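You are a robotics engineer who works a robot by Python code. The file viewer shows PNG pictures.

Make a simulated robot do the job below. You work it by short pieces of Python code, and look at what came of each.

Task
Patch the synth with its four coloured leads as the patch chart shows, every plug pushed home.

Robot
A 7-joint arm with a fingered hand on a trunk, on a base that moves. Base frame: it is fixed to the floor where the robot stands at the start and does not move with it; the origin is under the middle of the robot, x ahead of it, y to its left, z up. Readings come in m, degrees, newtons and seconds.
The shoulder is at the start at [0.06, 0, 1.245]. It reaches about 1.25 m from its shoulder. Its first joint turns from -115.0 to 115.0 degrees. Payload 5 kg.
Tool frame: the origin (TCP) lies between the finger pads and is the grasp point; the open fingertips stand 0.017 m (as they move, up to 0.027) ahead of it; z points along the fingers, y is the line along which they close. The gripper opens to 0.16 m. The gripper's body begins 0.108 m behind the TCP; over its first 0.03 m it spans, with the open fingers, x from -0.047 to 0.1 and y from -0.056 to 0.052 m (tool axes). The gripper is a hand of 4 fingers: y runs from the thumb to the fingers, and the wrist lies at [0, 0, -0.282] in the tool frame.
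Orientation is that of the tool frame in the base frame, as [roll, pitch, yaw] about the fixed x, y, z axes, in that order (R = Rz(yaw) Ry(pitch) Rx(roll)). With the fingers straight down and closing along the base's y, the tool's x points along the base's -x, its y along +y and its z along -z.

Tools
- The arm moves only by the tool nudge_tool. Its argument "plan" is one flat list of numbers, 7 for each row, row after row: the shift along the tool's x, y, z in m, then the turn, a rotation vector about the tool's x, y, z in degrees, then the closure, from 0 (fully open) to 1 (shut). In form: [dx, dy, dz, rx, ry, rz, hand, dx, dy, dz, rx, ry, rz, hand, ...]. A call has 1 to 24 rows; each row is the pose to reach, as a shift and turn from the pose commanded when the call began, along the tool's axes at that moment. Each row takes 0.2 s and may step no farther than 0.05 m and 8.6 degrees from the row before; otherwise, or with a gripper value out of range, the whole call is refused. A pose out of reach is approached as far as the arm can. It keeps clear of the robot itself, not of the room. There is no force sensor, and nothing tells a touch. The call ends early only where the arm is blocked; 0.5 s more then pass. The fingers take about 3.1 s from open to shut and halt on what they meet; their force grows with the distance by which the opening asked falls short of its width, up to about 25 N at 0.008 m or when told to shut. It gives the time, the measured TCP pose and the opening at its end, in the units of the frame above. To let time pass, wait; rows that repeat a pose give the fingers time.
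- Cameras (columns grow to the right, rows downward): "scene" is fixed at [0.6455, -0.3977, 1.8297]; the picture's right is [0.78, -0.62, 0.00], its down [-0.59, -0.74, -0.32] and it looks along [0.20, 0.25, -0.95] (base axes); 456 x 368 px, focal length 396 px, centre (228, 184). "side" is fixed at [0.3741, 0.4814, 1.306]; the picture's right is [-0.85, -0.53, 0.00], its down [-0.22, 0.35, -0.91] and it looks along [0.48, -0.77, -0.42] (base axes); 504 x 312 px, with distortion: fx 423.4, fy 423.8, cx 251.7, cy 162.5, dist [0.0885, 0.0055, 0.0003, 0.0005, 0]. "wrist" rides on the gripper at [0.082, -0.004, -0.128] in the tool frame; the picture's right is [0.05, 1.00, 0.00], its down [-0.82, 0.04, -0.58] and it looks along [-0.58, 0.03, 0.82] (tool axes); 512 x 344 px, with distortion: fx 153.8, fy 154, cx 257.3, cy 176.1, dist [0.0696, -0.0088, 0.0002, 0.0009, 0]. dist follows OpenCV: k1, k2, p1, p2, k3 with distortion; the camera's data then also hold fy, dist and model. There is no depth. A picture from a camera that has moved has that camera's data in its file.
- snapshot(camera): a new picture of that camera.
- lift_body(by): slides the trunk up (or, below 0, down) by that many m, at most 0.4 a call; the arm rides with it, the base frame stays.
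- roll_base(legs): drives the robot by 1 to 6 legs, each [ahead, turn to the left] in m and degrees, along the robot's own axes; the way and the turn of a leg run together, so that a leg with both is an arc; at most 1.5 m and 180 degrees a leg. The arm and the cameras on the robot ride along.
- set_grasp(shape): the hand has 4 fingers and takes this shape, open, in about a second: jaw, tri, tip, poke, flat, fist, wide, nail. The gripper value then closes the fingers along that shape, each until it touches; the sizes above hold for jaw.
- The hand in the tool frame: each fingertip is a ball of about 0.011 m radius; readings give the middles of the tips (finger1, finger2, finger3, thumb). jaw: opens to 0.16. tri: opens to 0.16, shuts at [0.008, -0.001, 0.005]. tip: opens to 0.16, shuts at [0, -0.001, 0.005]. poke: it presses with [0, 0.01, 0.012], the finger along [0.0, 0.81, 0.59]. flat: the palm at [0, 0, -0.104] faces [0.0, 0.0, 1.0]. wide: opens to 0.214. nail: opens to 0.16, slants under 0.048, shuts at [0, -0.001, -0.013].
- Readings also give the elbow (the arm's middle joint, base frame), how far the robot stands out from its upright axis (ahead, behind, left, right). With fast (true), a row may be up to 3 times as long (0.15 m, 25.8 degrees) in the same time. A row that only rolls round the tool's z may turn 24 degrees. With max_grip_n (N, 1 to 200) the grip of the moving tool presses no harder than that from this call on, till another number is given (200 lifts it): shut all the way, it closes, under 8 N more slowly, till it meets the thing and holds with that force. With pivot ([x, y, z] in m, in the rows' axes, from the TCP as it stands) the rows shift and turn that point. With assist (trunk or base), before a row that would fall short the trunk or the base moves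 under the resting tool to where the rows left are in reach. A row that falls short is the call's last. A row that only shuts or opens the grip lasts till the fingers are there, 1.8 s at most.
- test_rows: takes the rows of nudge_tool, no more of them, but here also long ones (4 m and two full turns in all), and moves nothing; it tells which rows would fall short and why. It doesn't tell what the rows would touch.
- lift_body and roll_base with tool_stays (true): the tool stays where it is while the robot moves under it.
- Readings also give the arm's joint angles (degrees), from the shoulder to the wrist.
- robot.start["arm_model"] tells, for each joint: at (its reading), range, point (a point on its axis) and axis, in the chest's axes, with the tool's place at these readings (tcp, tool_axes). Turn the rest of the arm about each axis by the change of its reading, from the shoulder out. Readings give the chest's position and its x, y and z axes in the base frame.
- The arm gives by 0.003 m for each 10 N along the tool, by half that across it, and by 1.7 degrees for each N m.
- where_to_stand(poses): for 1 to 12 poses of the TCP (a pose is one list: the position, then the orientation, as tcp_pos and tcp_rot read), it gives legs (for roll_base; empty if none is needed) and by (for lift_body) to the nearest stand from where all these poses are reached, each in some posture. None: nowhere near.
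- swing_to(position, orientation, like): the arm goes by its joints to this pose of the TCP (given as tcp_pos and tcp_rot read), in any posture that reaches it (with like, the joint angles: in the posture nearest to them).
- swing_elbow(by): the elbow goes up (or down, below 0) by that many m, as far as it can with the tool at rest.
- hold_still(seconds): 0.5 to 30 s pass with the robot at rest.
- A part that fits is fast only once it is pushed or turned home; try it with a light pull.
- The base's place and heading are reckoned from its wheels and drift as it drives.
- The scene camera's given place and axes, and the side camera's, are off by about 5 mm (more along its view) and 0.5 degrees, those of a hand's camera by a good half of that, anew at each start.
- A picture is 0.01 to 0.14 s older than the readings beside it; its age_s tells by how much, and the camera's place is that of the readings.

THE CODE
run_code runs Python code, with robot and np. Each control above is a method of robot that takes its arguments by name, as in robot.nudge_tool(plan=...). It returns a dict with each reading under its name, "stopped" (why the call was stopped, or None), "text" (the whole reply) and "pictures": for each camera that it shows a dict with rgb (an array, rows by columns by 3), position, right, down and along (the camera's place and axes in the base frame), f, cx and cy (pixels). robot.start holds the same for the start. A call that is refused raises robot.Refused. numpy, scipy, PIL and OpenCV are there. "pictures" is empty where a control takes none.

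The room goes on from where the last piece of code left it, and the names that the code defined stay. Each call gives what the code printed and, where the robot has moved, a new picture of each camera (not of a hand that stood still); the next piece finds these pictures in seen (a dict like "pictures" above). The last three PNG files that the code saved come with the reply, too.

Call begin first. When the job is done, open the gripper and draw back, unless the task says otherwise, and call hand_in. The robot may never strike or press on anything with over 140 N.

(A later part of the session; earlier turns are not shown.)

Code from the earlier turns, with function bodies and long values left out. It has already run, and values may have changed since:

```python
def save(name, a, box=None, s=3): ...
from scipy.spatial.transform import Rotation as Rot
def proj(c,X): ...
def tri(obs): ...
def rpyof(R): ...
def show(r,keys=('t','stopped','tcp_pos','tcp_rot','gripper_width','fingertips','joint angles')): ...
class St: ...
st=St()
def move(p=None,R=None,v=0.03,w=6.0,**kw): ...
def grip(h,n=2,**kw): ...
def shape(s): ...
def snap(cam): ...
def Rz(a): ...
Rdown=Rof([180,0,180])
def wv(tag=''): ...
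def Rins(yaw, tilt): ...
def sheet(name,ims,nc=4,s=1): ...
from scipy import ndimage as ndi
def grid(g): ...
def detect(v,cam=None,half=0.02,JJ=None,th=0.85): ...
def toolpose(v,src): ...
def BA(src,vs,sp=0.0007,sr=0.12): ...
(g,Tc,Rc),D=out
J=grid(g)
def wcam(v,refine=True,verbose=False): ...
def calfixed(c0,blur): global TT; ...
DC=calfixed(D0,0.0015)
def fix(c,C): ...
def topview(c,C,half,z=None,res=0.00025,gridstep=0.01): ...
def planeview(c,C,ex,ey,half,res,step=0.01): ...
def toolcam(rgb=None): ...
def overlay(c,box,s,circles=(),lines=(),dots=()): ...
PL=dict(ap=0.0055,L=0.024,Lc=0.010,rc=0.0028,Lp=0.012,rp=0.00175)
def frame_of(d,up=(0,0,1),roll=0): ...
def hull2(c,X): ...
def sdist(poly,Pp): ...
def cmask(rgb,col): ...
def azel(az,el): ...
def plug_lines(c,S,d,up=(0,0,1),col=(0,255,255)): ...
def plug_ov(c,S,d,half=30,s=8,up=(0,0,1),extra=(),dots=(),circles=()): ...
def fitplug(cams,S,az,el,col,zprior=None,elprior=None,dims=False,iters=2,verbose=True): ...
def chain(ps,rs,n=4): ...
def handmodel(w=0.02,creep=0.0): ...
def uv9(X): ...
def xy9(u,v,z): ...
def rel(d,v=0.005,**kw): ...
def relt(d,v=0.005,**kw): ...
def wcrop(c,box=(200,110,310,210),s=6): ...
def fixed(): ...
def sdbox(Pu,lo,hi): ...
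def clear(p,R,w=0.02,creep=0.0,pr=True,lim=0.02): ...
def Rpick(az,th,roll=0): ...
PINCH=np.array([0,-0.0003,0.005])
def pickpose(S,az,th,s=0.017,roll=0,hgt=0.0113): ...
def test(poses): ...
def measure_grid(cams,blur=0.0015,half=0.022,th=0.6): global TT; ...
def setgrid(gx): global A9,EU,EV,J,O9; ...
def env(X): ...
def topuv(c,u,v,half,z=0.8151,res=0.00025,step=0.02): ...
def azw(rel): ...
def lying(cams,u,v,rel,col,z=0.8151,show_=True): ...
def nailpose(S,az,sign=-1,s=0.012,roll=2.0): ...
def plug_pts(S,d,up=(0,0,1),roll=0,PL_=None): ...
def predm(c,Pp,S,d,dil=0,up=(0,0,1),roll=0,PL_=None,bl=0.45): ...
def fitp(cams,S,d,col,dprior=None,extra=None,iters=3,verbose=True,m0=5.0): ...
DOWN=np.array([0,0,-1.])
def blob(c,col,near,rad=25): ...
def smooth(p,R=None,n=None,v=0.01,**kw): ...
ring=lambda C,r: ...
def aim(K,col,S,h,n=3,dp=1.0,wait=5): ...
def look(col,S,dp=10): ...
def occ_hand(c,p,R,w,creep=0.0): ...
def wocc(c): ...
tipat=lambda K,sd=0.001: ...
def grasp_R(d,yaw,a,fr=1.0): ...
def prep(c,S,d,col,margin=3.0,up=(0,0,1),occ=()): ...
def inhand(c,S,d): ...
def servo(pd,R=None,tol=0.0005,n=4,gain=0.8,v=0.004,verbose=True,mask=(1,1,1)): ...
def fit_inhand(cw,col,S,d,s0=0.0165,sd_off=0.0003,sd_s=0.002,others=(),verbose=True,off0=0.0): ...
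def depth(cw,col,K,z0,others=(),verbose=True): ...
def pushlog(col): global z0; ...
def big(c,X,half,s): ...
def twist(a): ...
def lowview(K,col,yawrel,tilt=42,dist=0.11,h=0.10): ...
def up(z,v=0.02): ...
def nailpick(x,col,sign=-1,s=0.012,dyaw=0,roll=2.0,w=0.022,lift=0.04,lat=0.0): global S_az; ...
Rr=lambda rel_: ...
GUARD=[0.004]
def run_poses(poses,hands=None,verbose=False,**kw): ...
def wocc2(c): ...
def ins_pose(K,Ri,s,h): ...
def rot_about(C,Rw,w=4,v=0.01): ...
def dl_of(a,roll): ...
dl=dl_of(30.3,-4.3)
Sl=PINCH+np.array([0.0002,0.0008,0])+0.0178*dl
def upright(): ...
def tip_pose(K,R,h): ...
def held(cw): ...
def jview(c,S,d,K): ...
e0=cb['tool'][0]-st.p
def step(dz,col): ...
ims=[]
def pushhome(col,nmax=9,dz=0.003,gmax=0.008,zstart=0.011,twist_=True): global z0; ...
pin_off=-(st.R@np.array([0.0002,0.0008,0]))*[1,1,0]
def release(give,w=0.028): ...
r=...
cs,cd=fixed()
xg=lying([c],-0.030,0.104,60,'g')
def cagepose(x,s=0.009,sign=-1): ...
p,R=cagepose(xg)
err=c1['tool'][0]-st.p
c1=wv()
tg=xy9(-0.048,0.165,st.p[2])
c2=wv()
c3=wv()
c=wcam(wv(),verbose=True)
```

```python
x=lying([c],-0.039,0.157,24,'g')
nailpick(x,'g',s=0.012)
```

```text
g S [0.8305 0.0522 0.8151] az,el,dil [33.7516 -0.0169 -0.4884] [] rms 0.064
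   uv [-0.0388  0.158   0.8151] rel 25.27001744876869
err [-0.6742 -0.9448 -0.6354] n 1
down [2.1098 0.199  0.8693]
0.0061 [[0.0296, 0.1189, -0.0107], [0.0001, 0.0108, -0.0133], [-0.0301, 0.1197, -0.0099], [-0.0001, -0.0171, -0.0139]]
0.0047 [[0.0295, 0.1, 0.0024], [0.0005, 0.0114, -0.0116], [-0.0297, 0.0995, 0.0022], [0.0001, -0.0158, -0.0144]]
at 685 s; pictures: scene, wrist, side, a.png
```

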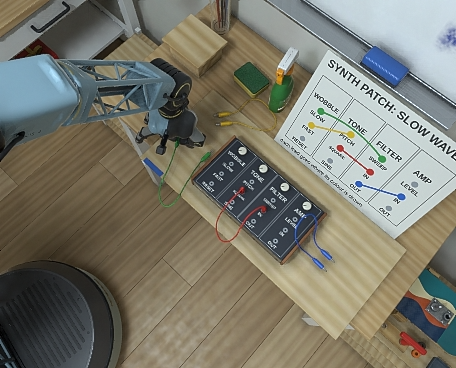

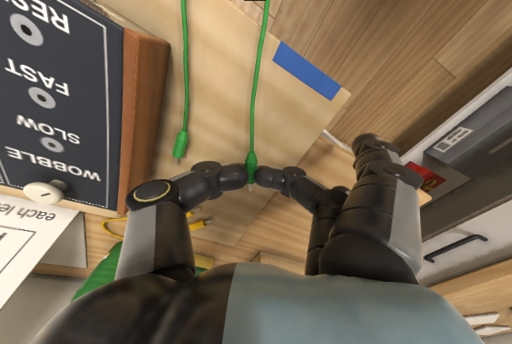

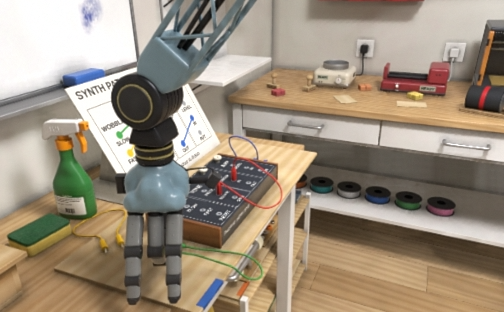

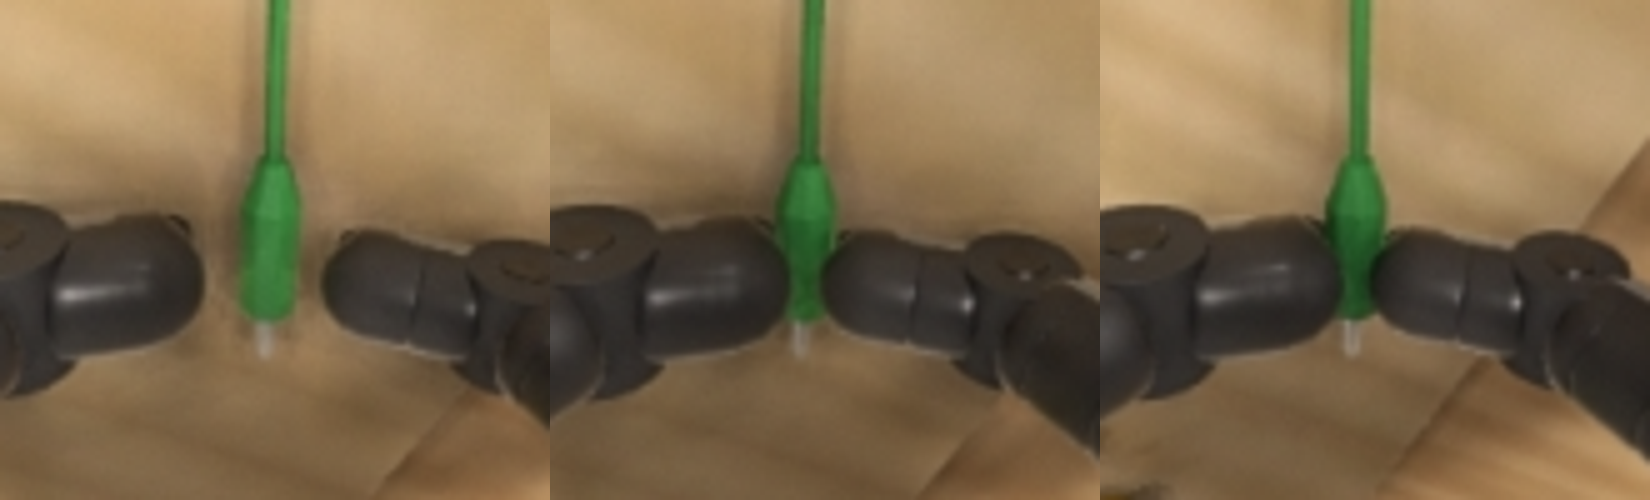

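```python
smooth(xy9(0.0,0.15,1.0),Rr(0),v=0.012); smooth(xy9(0.0,0.13,1.29),v=0.012); st.r=robot.hold_still(seconds=4)
def findhang(col,guess,rad=22):
    cs,cd=fixed(); 
    def b(c):
        m=cmask(c['rgb'],col); u=proj(c,guess); U,V=np.meshgrid(np.arange(m.shape[1]),np.arange(m.shape[0])); m=ndi.minimum_filter(m,2)*(np.hypot(U-u[0],V-u[1])<rad); m=ndi.gaussian_filter(m,1.5); i,j=np.unravel_index(m.argmax(),m.shape); return np.array([j-0.5,i-0.5])
    X,e=tri([(cs,b(cs)),(cd,b(cd))]); print('blob',uv9(X),e)
    S,d=fitp([cs,cd],X+0.014*DOWN,DOWN,col,dprior=(DOWN,1)); return S,d,cs,cd
S,d,cs,cd=findhang('g',st.p-[0.018,0.005,0.355]); hang=st.p-S; print(hang)
sheet('a.png',[plug_ov(cc,S,d,30,8) for cc in (cs,cd)],2)
```

```text
blob [-0.0607  0.1274  0.9491] [array([ 0.1, -0.4]), array([0.5, 0.2])]
g S [0.8132 0.0199 0.9338] uv [-0.0607  0.1286  0.9338] d [ 0.0152  0.0144 -0.9998] dil [-0.38 -0.43] rms 0.099
[0.0598 0.0103 0.3562]
at 698 s; pictures: scene, wrist, side, a.png
```

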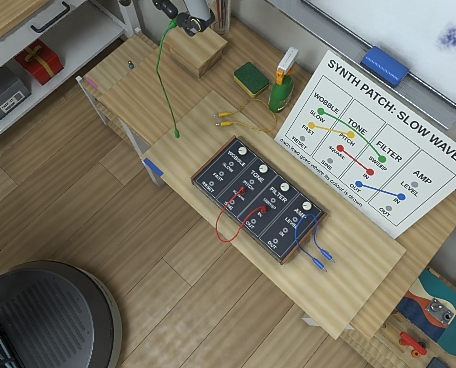

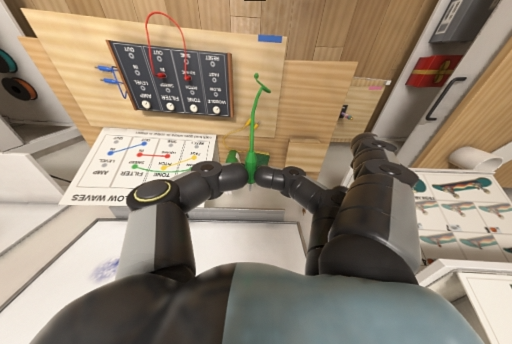

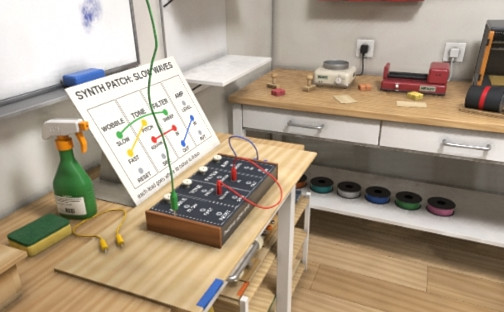

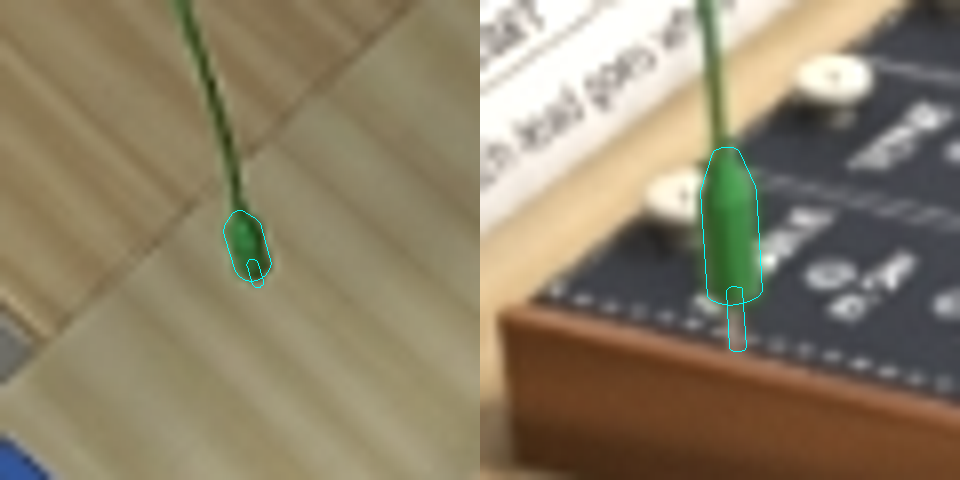

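```python
K=(0,0)
def aim(K,col,S,h,n=6,dp=0.7,wait=5,tol=0.0008):
    for i in range(n):
        cs,cd=fixed(); S,d=fitp([cs,cd],S,DOWN,col,dprior=(DOWN,dp),verbose=False); e=S+PL['Lp']*d-J[K]; print('tip-jack',(e*1000).round(1),d.round(3))
        dv=-(e-[0,0,h])
        if np.linalg.norm(dv[:2])<tol and abs(dv[2])<0.002: break
        if i==n-1: break
        smooth(st.p+dv*(1 if np.linalg.norm(dv)>0.004 else 0.8),n=7); S=S+dv; st.r=robot.hold_still(seconds=wait)
    return S,d,cs,cd
tgt=J[K]+[0,0,0.014+0.02]
smooth(np.r_[(tgt+hang)[:2],st.p[2]-0.02],n=20); smooth(tgt+hang,n=8); st.r=robot.hold_still(seconds=6)
S,d,cs,cd=findhang('g',tgt+[0,0,0.014],10)
S,d,cs,cd=aim(K,'g',S,0.004)
sheet('a.png',[plug_ov(c,S,d,16,14,extra=[ring(J[K],0.006)]) for c in (cs,cd)]+[big(c,S-0.011*d,16,14) for c in (cs,cd)],4)
```

```text
blob [0.0002 0.0015 0.8984] [array([-0. ,  0.1]), array([-0.1, -0. ])]
g S [ 0.8922 -0.0982  0.8872] uv [0.0001 0.0001 0.8872] d [ 0.006  -0.0057 -1.    ] dil [ 0.08 -0.46] rms 0.114
tip-jack [-0.3  0.1 19.1] [-0.002 -0.012 -1.   ]
tip-jack [ 2.7 -3.1  4.1] [ 0.005 -0.005 -1.   ]
tip-jack [ 2.8 -3.2  4. ] [ 0.004 -0.01  -1.   ]
tip-jack [ 2.8 -3.3  4.1] [ 0.004 -0.011 -1.   ]
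tip-jack [ 2.8 -3.1  4.1] [ 0.008 -0.008 -1.   ]
tip-jack [ 2.7 -3.2  4.1] [ 0.004 -0.012 -1.   ]
at 745 s; pictures: scene, wrist, side, a.png
```

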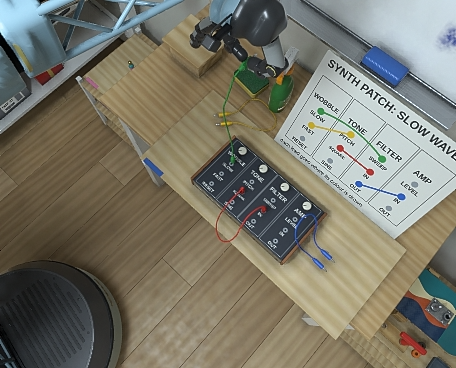

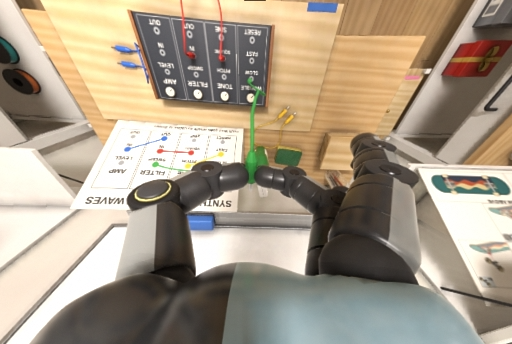

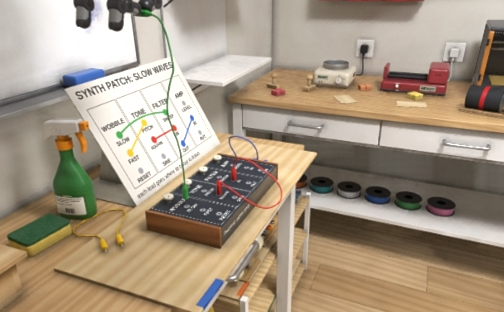

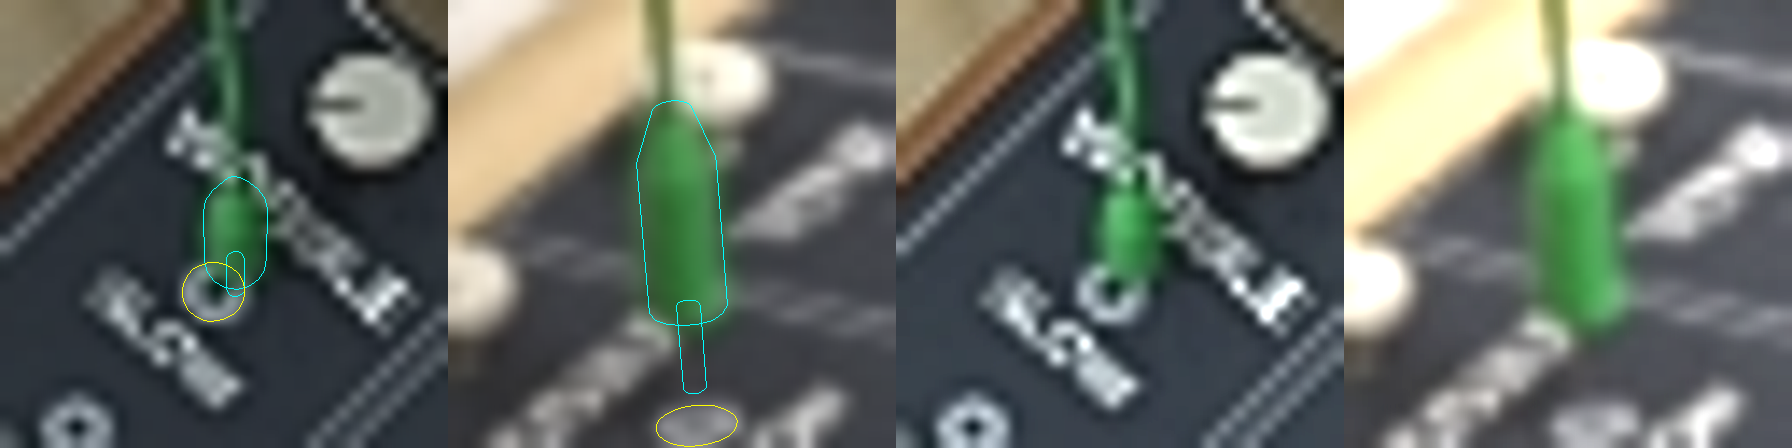

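```python
show(st.r,('tcp_pos',)); print(st.p)
smooth(st.p+[0.0084,-0.0096,0],n=6); cs,cd=fixed(); S,d=fitp([cs,cd],S,DOWN,'g',dprior=(DOWN,1),verbose=False); print((S+0.014*d-J[K])*1000)
p0=st.p.copy(); smooth(p0+[0,0,0.008],n=3); smooth(p0,n=5)
for i in range(4):
    st.r=robot.hold_still(seconds=1.5); cs,cd=fixed(); S,d=fitp([cs,cd],S,DOWN,'g',dprior=(DOWN,1),verbose=False); print(st.r['tcp_pos'],(S+0.014*d-J[K])*1000)
```

```text
{'tcp_pos': [0.9421, -0.0765, 1.2276]}
[ 0.9412 -0.0754  1.2292]
[ 2.8663 -3.4559  4.1262]
[0.9504, -0.0848, 1.2279] [ 1.5902 -2.5651  3.3127]
[0.9504, -0.0848, 1.2279] [ 1.9491 -2.9011  3.4396]
[0.9504, -0.0848, 1.2279] [ 2.0607 -3.0033  3.2763]
[0.9504, -0.0848, 1.2279] [ 1.9812 -2.9509  3.3213]
at 755 s; pictures: scene, wrist, side
```

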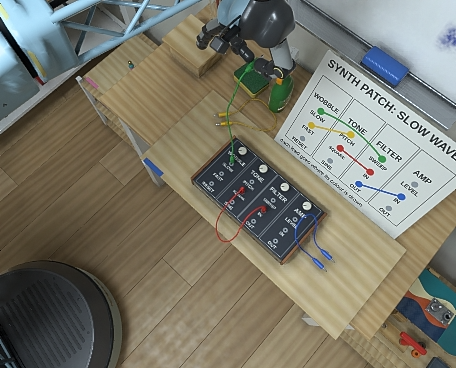

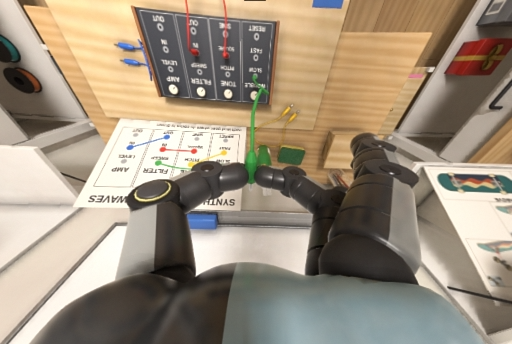

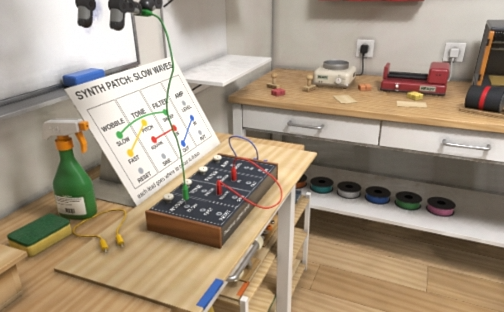

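```python
def aim(K,col,S,h,n=8,dp=0.7,wait=3,tol=0.0009):
    for i in range(n):
        cs,cd=fixed(); S,d=fitp([cs,cd],S,DOWN,col,dprior=(DOWN,dp),verbose=False); e=S+PL['Lp']*d-J[K]; print('tip-jack',(e*1000).round(1),d.round(3),st.r['tcp_pos'])
        dv=-(e-[0,0,h])
        if np.linalg.norm(dv[:2])<tol and abs(dv[2])<0.002: break
        if i==n-1: break
        p0=st.p+dv*(1 if np.linalg.norm(dv)>0.003 else 0.8); smooth(p0+[0,0,0.008],n=4); smooth(p0,n=5); S=S+dv; st.r=robot.hold_still(seconds=wait)
    return S,d,cs,cd
S,d,cs,cd=aim(K,'g',S,0.003)
```

```text
tip-jack [ 1.8 -2.2  3.3] [ 0.006 -0.015 -1.   ] [0.9504, -0.0848, 1.2279]
tip-jack [ 0.8 -0.   4.5] [ 0.005 -0.005 -1.   ] [0.9507, -0.0822, 1.2301]
at 761 s; pictures: scene, wrist, side
```

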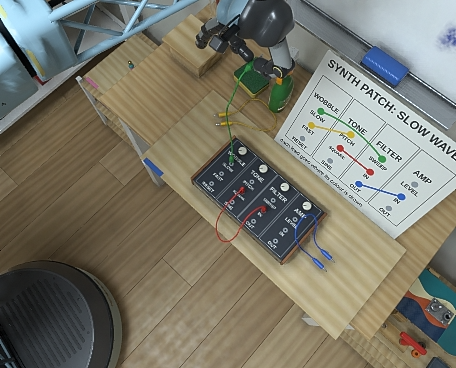

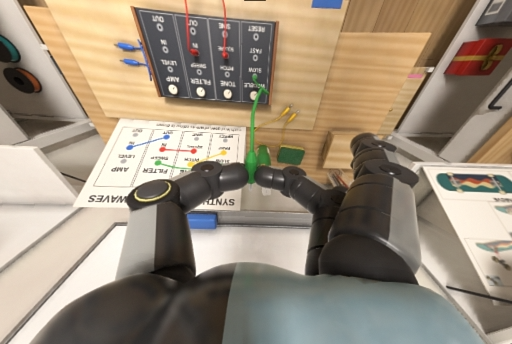

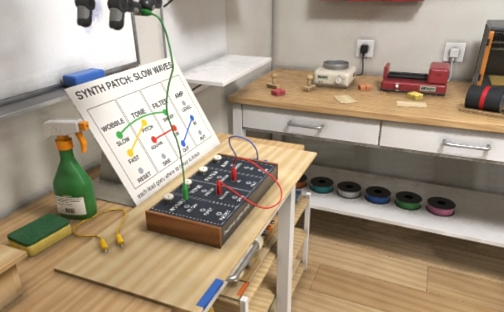

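```python
def look(col,S,dp=10):
    cs,cd=fixed(); S,d=fitp([cs,cd],S,DOWN,col,dprior=(DOWN,dp),verbose=False); print('tip-jack',((S+PL['Lp']*d-J[K])*1000).round(1),'lean %.1f'%np.degrees(np.arccos(-d[2])))
    ims.append(np.concatenate([big(cd,J[K]+[0,0,0.02],18,9),big(cs,J[K]+[0,0,0.02],18,9)],0)); return S,d
ims=[]
for dz in (0.006,0.005,0.008):
    smooth(st.p-[0,0,dz],n=4); st.r=robot.hold_still(seconds=1.0); S,d=look('g',J[K]+[0,0,0.013])
sheet('a.png',ims,5)
```

```text
tip-jack [ 0.5 -0.2  4.2] lean 0.9
tip-jack [ 0.9 -0.6  4.5] lean 1.5
tip-jack [-3.   0.5 -1.3] lean 10.7
at 767 s; pictures: scene, wrist, side, a.png
```

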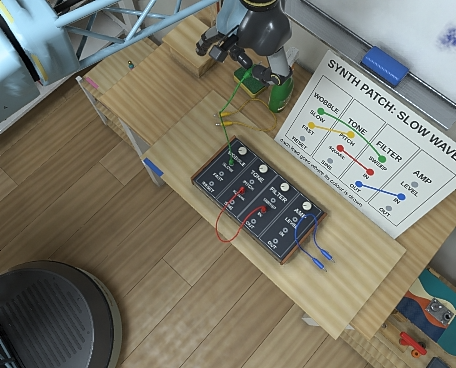

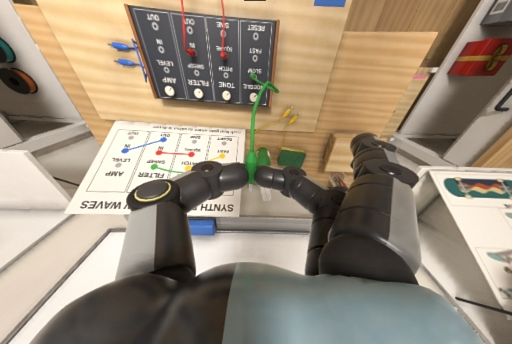

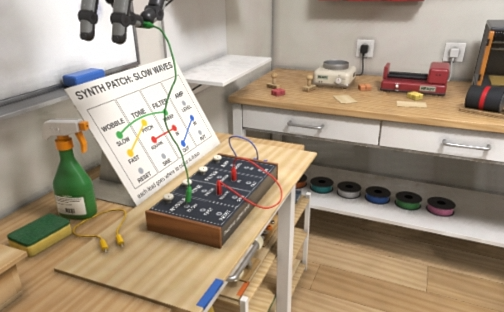

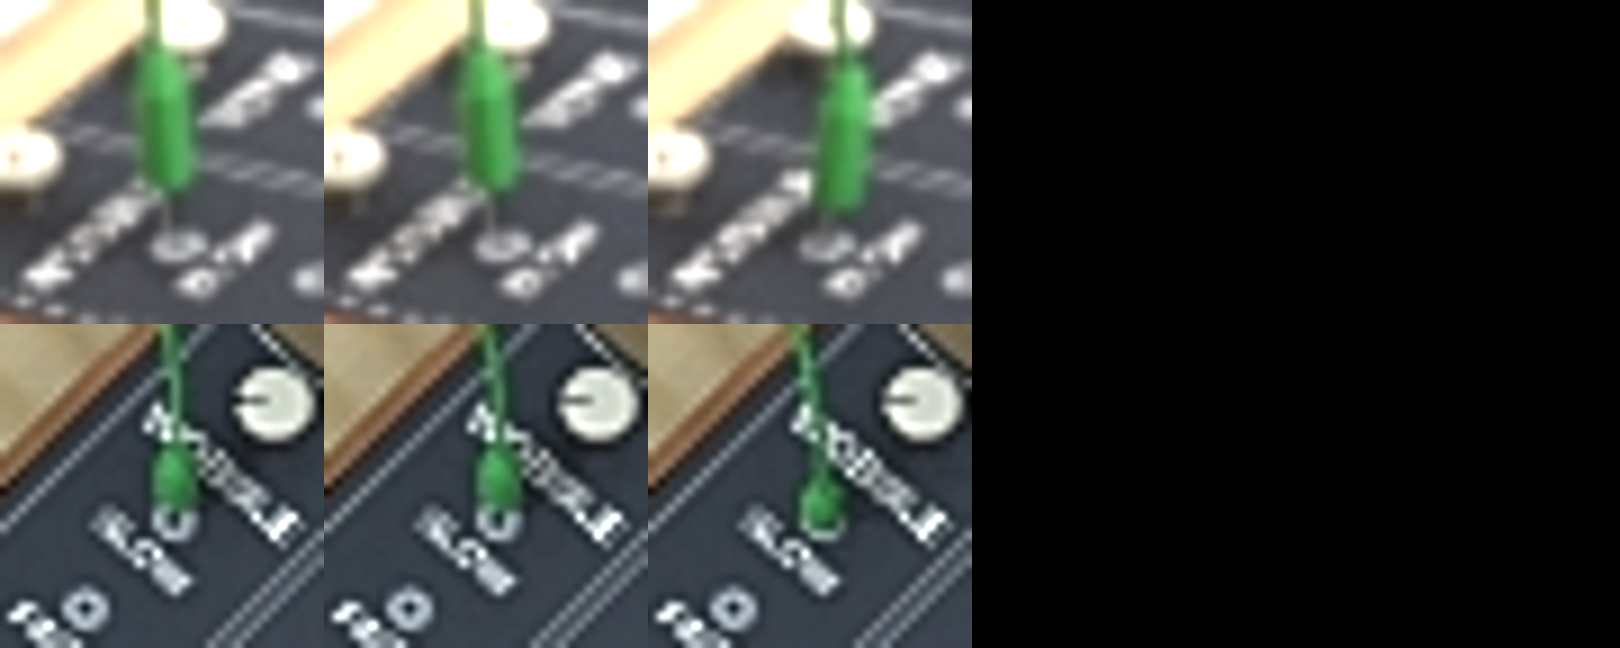

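```python
ims=[]
for u,v,z in [(0.03,0.05,1.18),(0.0,0.11,1.12),(-0.03,0.16,1.03)]:
    smooth(xy9(u,v,z),v=0.006); st.r=robot.hold_still(seconds=0.7); S,d=look('g',S,30)
    if d[2]>-0.93: break
sheet('a.png',ims,5)
```

```text
tip-jack [-1.1 -2.2 -1.4] lean 7.9
tip-jack [ 0.7 -5.2 -0.9] lean 11.1
tip-jack [-2.9 -3.7 -3.7] lean 2.0
at 779 s; pictures: scene, wrist, side, a.png
```

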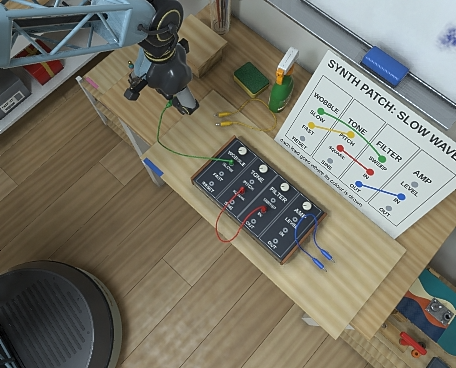

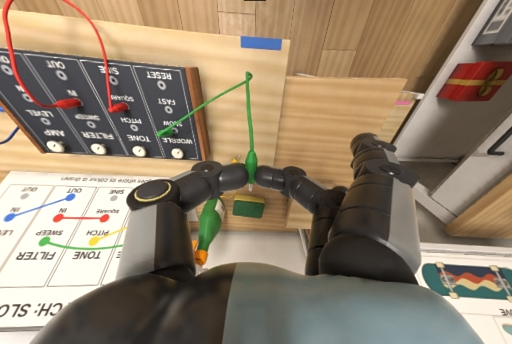

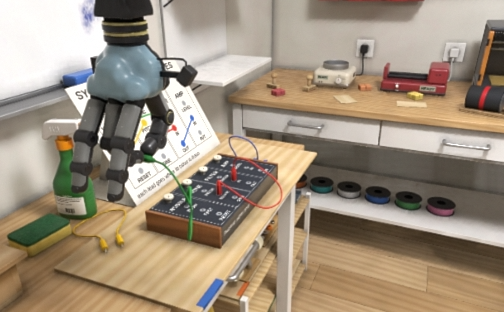

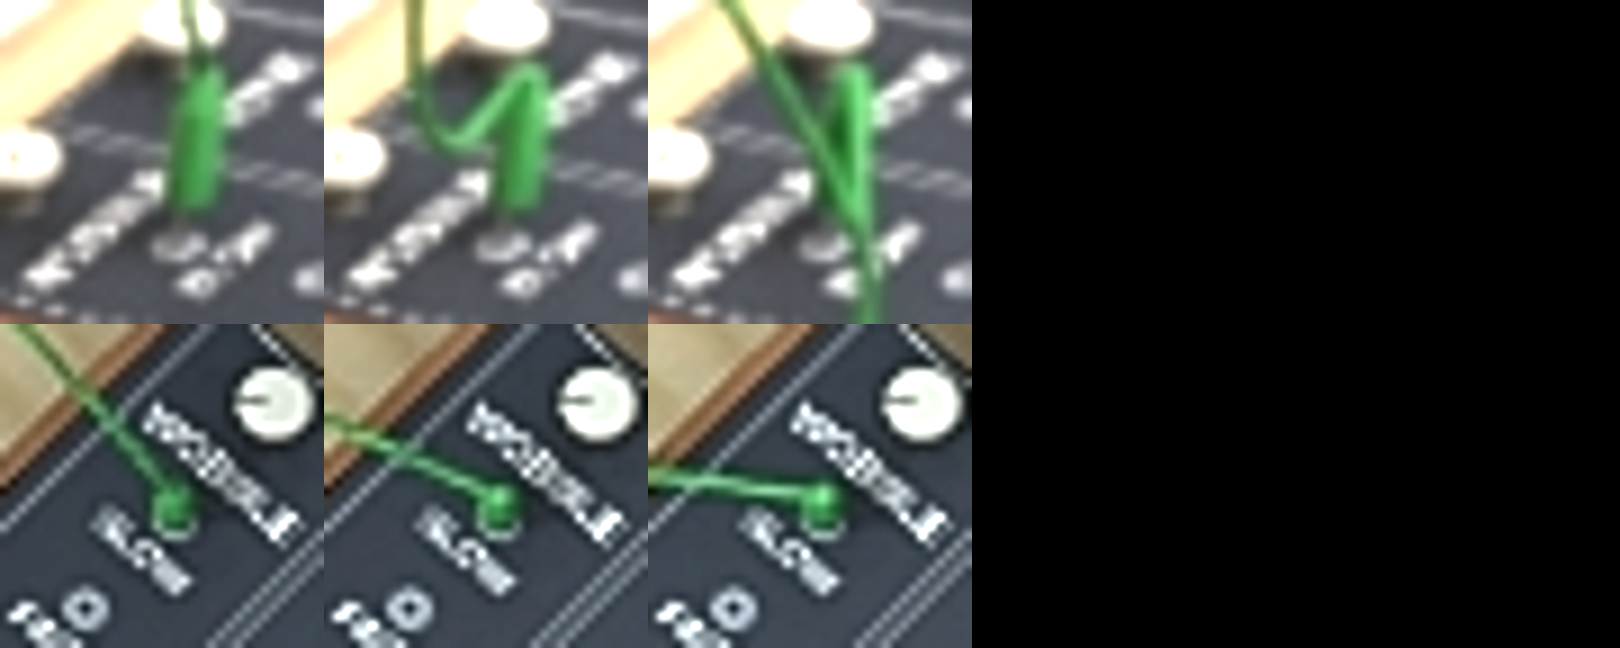

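```python
ims=[]; GUARD[0]=0.0
smooth(xy9(0.0,0.18,0.92),v=0.007); smooth(xy9(0.015,0.175,0.84),v=0.007); S,d=look('g',S,30)
def laydown(z=0.819):
    move(np.r_[st.p[:2],z],v=0.005); grip(1-0.024/0.16,2); st.r=robot.hold_still(seconds=0.5)
    rel([0,0,0.03],0.006); rel([0,0,0.10],0.02); shape('tip'); grip(1-0.034/0.16,2,max_grip_n=200)
laydown(); GUARD[0]=0.004
move(J[K]+[-0.02,0.01,0.12],Rins(g[3],8)); st.r=robot.hold_still(seconds=0.5); c=wocc(wcam(wv(),verbose=True)); cd=fix(snap('side'),DC)
tipat=lambda K,sd=0.0004:(lambda S,d:np.r_[((S+PL['Lp']*d-J[K])[:2])/sd,((S+PL['Lp']*d-J[K])[2]+0.0015)/0.0005])
S,d=fitp([c,cd],J[K]+[0,0,0.0125],DOWN,'g',extra=tipat(K)); print('tip',(S+PL['Lp']*d-J[K])*1000)
sheet('a.png',[plug_ov(cc,S,d,30,9,extra=[ring(J[K],0.006)]) for cc in (c,cd)],3)
```

```text
tip-jack [ 1.2 -0.  -2.3] lean 11.3
refine n 9 d [ 0.4489 -0.177  -0.1368] [ 0.019  -0.0073 -0.0284] e [0.04 0.07 0.09 0.03 0.03 0.04 0.03 0.02 0.07]
g S [ 0.8944 -0.0951  0.8657] uv [0.0027 0.0028 0.8657] d [-0.1288 -0.1692 -0.9771] dil [0.11 0.24] rms 0.116
tip [ 0.477   0.8328 -2.2678]
at 798 s; pictures: scene, wrist, side, a.png
```

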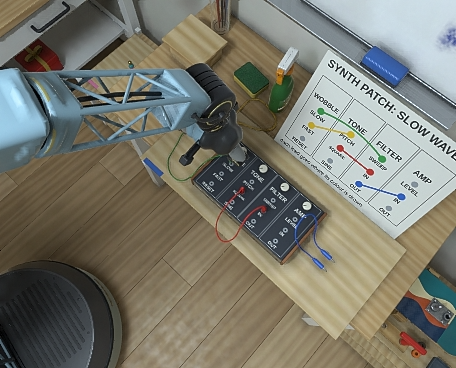

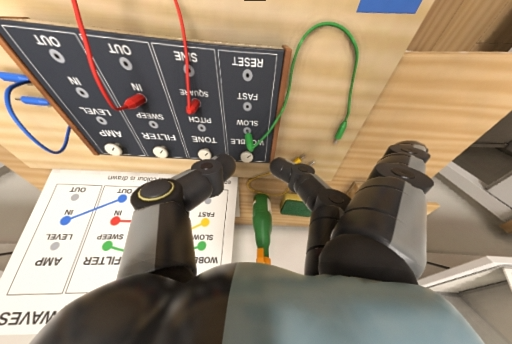

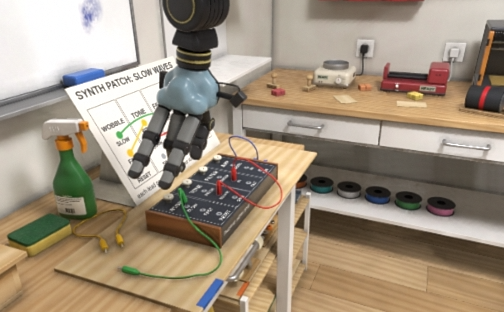

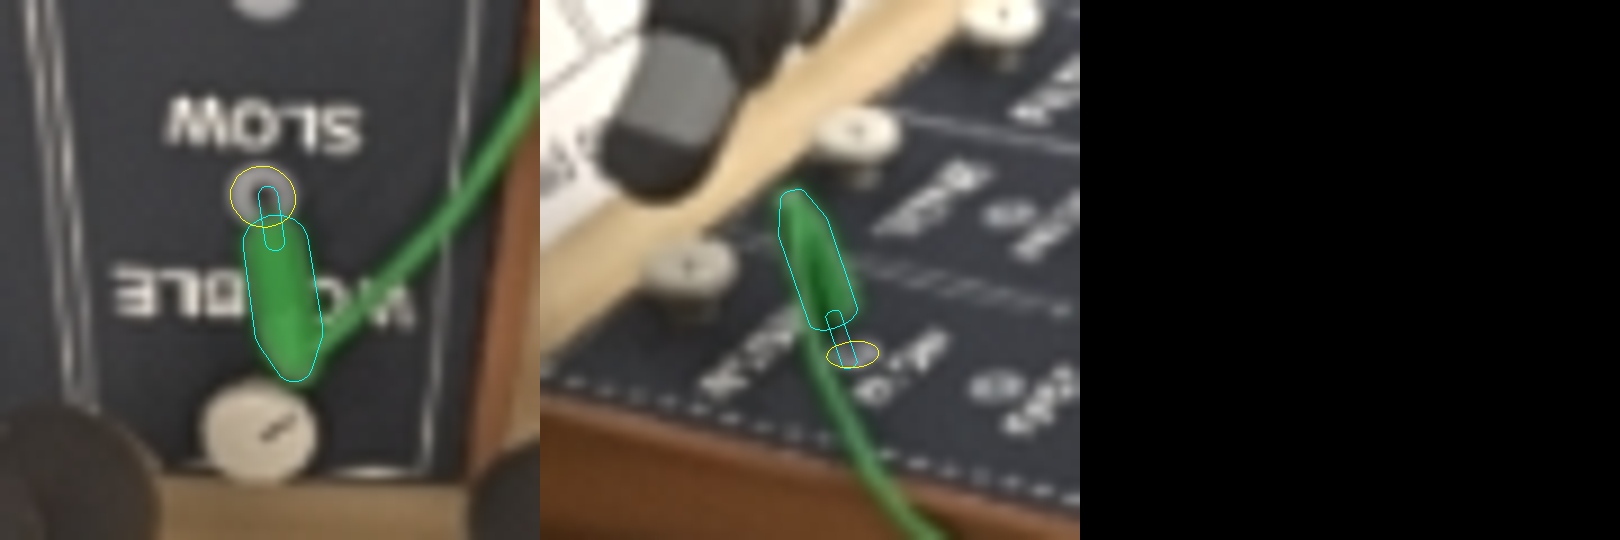

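```python
def R_for(d,yaw,dl_):
    """tool frame with heading yaw in which world direction d reads as dl_"""
    R0=Rz(yaw)@Rdown; Rt=Rot.align_vectors([R0@np.array([0,0,1.])],[R0@dl_])[0].as_matrix()@R0   # plug upright
    return Rot.align_vectors([d],[DOWN])[0].as_matrix()@Rt
def take_standing(col,S,d,c0,yawrel,a=4,s=0.0185,w=0.030):
    global dl,Sl
    dl=dl_of(a,-4.0); R=R_for(d,g[3]+yawrel,dl); p=S-s*d-R@(PINCH+[0,0.0005,0]); clear(p,R,w); clear(p,R,0.008,1)
    grip(1-w/0.16,1,max_grip_n=200); GUARD[0]=0.0
    move(p+[0,0,0.06],R); move(p+[0,0,0.028],R,v=0.008); st.r=robot.hold_still(seconds=0.5)
    c2=wocc(wcam(wv())); err=c2['tool'][0]-st.p
    cams=[c2]+list(c0); S,d=fitp(cams,S,d,col,extra=tipat(K)); p=S-s*d-R@(PINCH+[0,0.0005,0])
    move(p-err,R,v=0.005); st.r=robot.hold_still(seconds=0.5); c3=wocc(servo(p,tol=0.0005))
    S3,d3=fitp([c3],S,d,col,extra=tipat(K)); inhand(c3,S3,d3); inhand(c3,S,d)
    sheet('a.png',[plug_ov(cc,S,d,30,8,extra=[ring(J[K],0.006)]) for cc in (c2,c3)]+[plug_ov(c3,S3,d3,30,8)],3)
    return S,d,c3
S,d,c3=take_standing('g',S,d,[c,cd],0)
```

```text
{'fingtip': (15.6, 'synth')}
{'thumbtip': (19.5, 'knob'), 'fingtip': (17.1, 'synth')}
g S [ 0.8946 -0.0952  0.8661] uv [0.0029 0.0027 0.8661] d [-0.1214 -0.1848 -0.9752] dil [0.11 0.18 0.24] rms 0.106
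servo 3 left [ 0.16 -0.39  0.81] n 7
g S [ 0.8944 -0.0954  0.8668] uv [0.0027 0.0026 0.8668] d [-0.1253 -0.2019 -0.9713] dil [0.11] rms 0.095
pinch 17.1 mm from shoulder, axis offset [ 0.2 -0.  -0. ] a 4.1 roll -5.9
pinch 17.7 mm from shoulder, axis offset [ 0. -0. -0.] a 3.7 roll -5.0
at 810 s; pictures: scene, wrist, side, a.png
```

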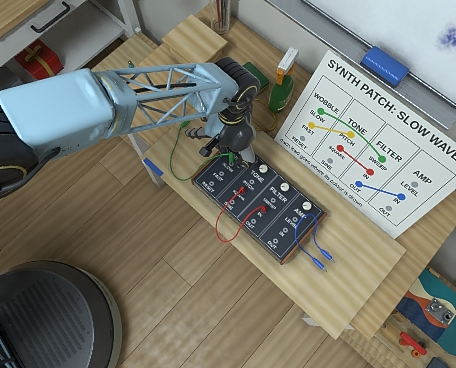

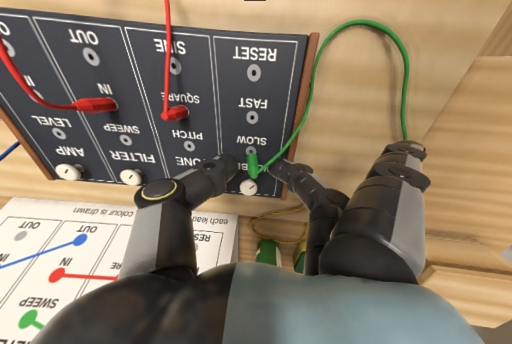

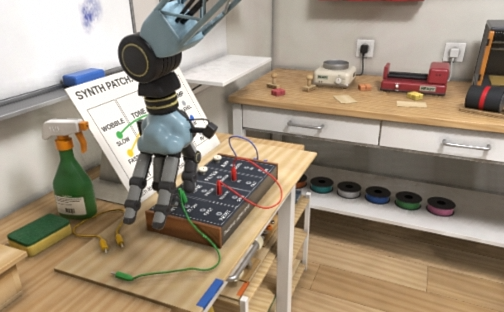

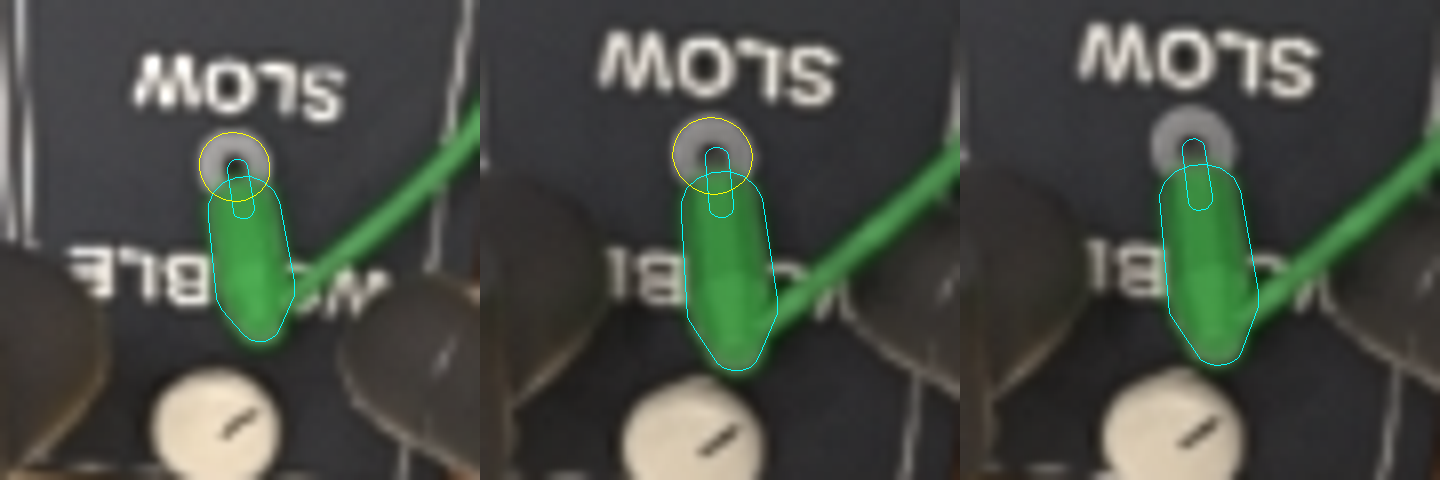

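```python
def close_and_upright(col,S,d,c3):
    global Sl,dl,e0,pin_off,ims
    p_,R_=c3['tool']; Sl=R_.T@(S-p_); dl=R_.T@d
    grip(1-0.016/0.16,1); grip(1.0,1,max_grip_n=8); print(st.r['gripper_width'],st.r['fingertips'])
    c4=wocc(wcam(wv())); s=(Sl-PINCH)@dl; S4,d4=fit_inhand(c4,col,*held(c4),s0=s,sd_s=0.0007)
    e0=c4['tool'][0]-st.p
    dl=dl_of(np.degrees(np.arctan2(dl[0],dl[2])),np.degrees(np.arcsin((c4['tool'][1].T@d4)[1]))); Sl=PINCH+np.array([0,0.0005,0])+s*dl
    R=upright(); p=tip_pose(K,R,-0.0022)
    move(p-e0,R,v=0.002,w=3); st.r=robot.hold_still(seconds=0.5)
    c5=wocc(servo(p,tol=0.0005,n=3,mask=(1,1,0))); fit_inhand(c5,col,*held(c5),s0=s,sd_s=0.0007)
    pin_off=-(st.R@np.array([0,0.0005,0]))*[1,1,0]; ims=[jview(cc,*held(cc),K) for cc in (c4,c5)]; print('give',(c5['tool'][0]-st.p-e0)*1000)
    sheet('a.png',ims,4); return c5
c5=close_and_upright('g',S,d,c3)
```

```text
0.0054 [[0.0298, 0.1094, -0.003], [0.0003, 0.0138, 0.0068], [-0.0303, 0.1101, -0.0028], [0.0001, -0.0164, 0.0043]]
pinch 18.4 mm from shoulder, axis offset [0.  0.1 0. ] a 5.3 roll -4.0
   tip-jack (u,v,z) mm [-0.18  0.94 -2.61] lean u,v deg [-10.   -8.5]
servo 2 left [ 0.73  0.75 -0.44] n 6
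pinch 19.9 mm from shoulder, axis offset [0. 0. 0.] a -1.7 roll -1.7
   tip-jack (u,v,z) mm [ 2.36  0.18 -3.8 ] lean u,v deg [5.5 2.2]
give [-0.6926 -0.1617  0.4395]
at 823 s; pictures: scene, wrist, side, a.png
```

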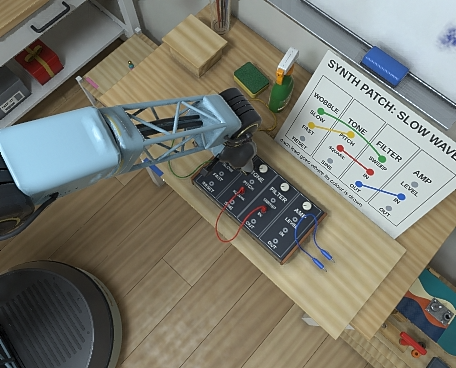

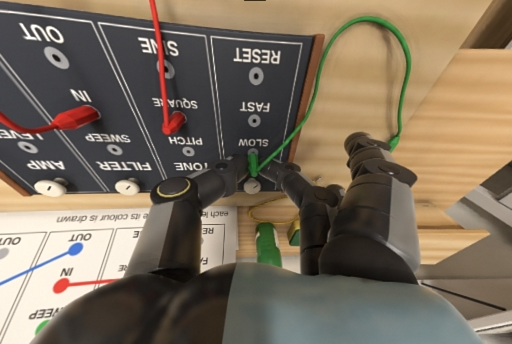

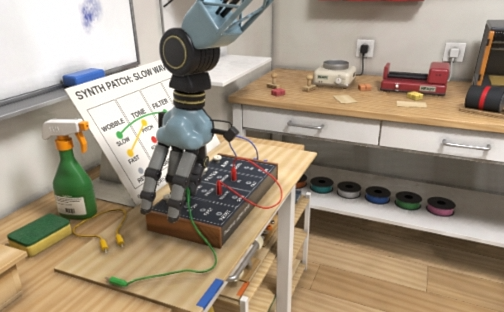

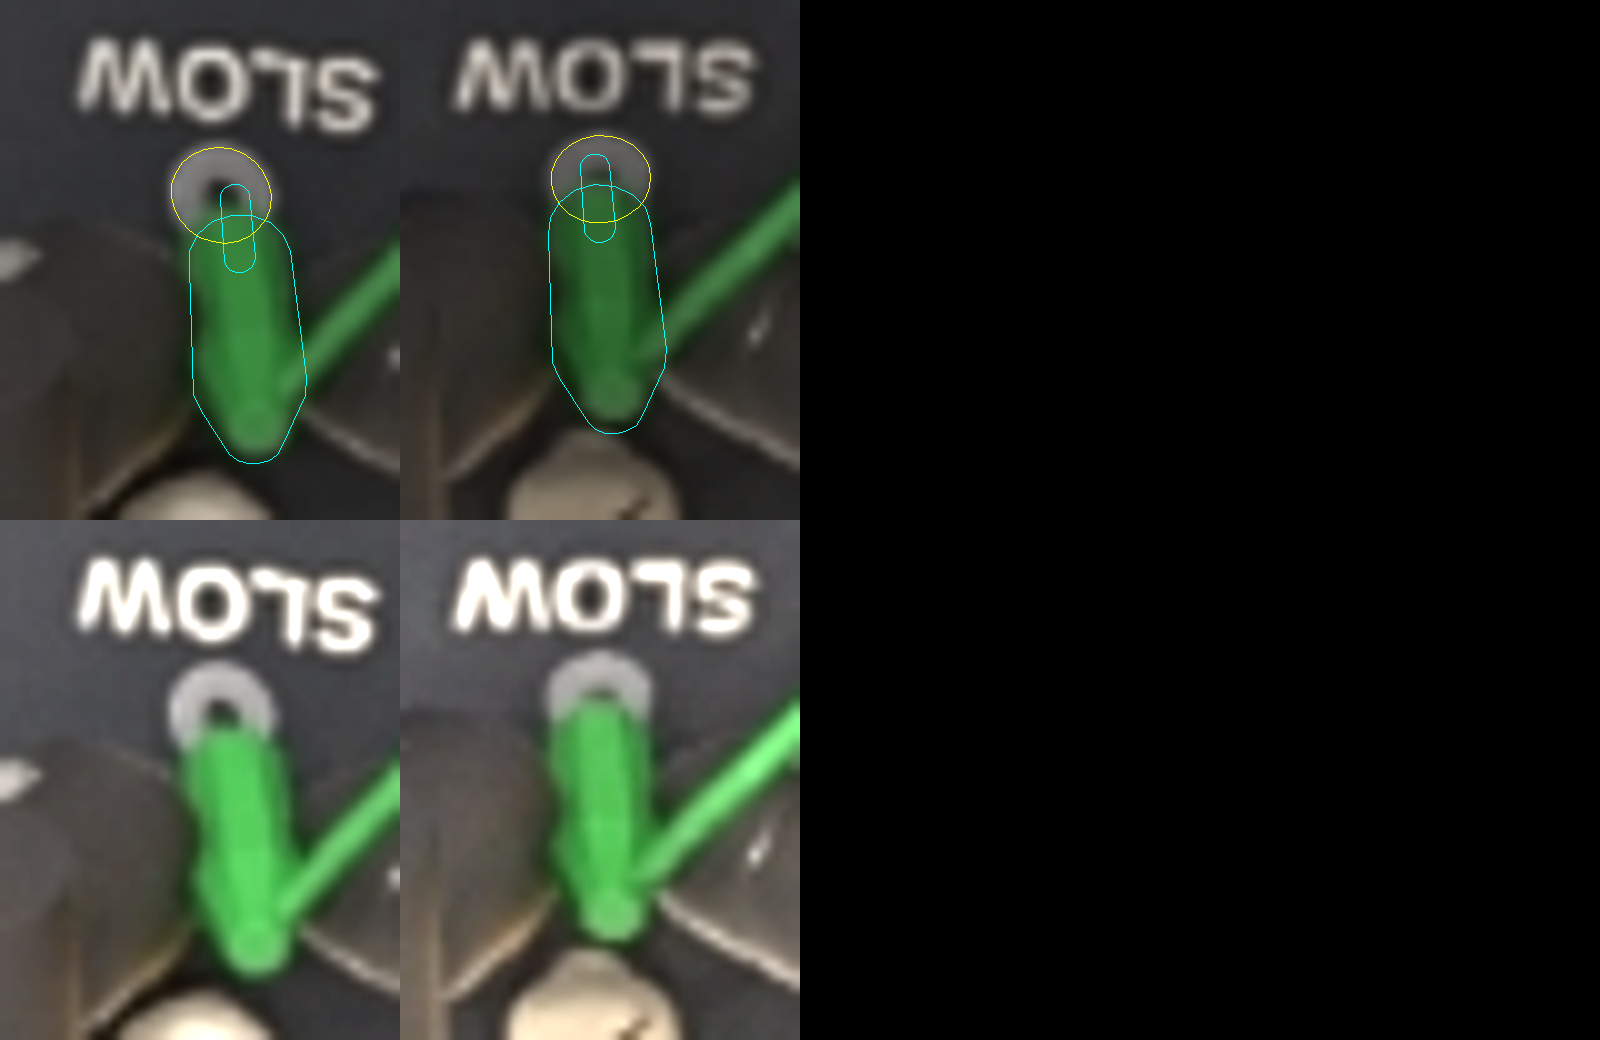

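```python
ims=[]; rel([0,0,-0.002],0.002); grip(1.0,2,max_grip_n=22)
cw,give=pushhome('g',gmax=0.0075,zstart=0.010)
sheet('a.png',ims,5)
```

```text
give 1.3 pinch uvz [-0.5 -0.8 28.8] shoulder 10.2 w 0.0055 n 6
give 2.0 pinch uvz [-0.4 -0.6 26.5] shoulder 8.5 w 0.0056 n 6
give 1.7 pinch uvz [ 0.1 -0.7 23.2] shoulder 5.8 w 0.0057 n 6
give 3.7 pinch uvz [ 0.4 -0.7 22.2] shoulder 4.9 w 0.0057 n 6
give 5.3 pinch uvz [ 0.3 -0.4 20.8] shoulder 3.7 w 0.0058 n 6
give 5.0 pinch uvz [-0.  -0.5 17.5] shoulder -0.4 w 0.0058 n 6
at 837 s; pictures: scene, wrist, side, a.png
```

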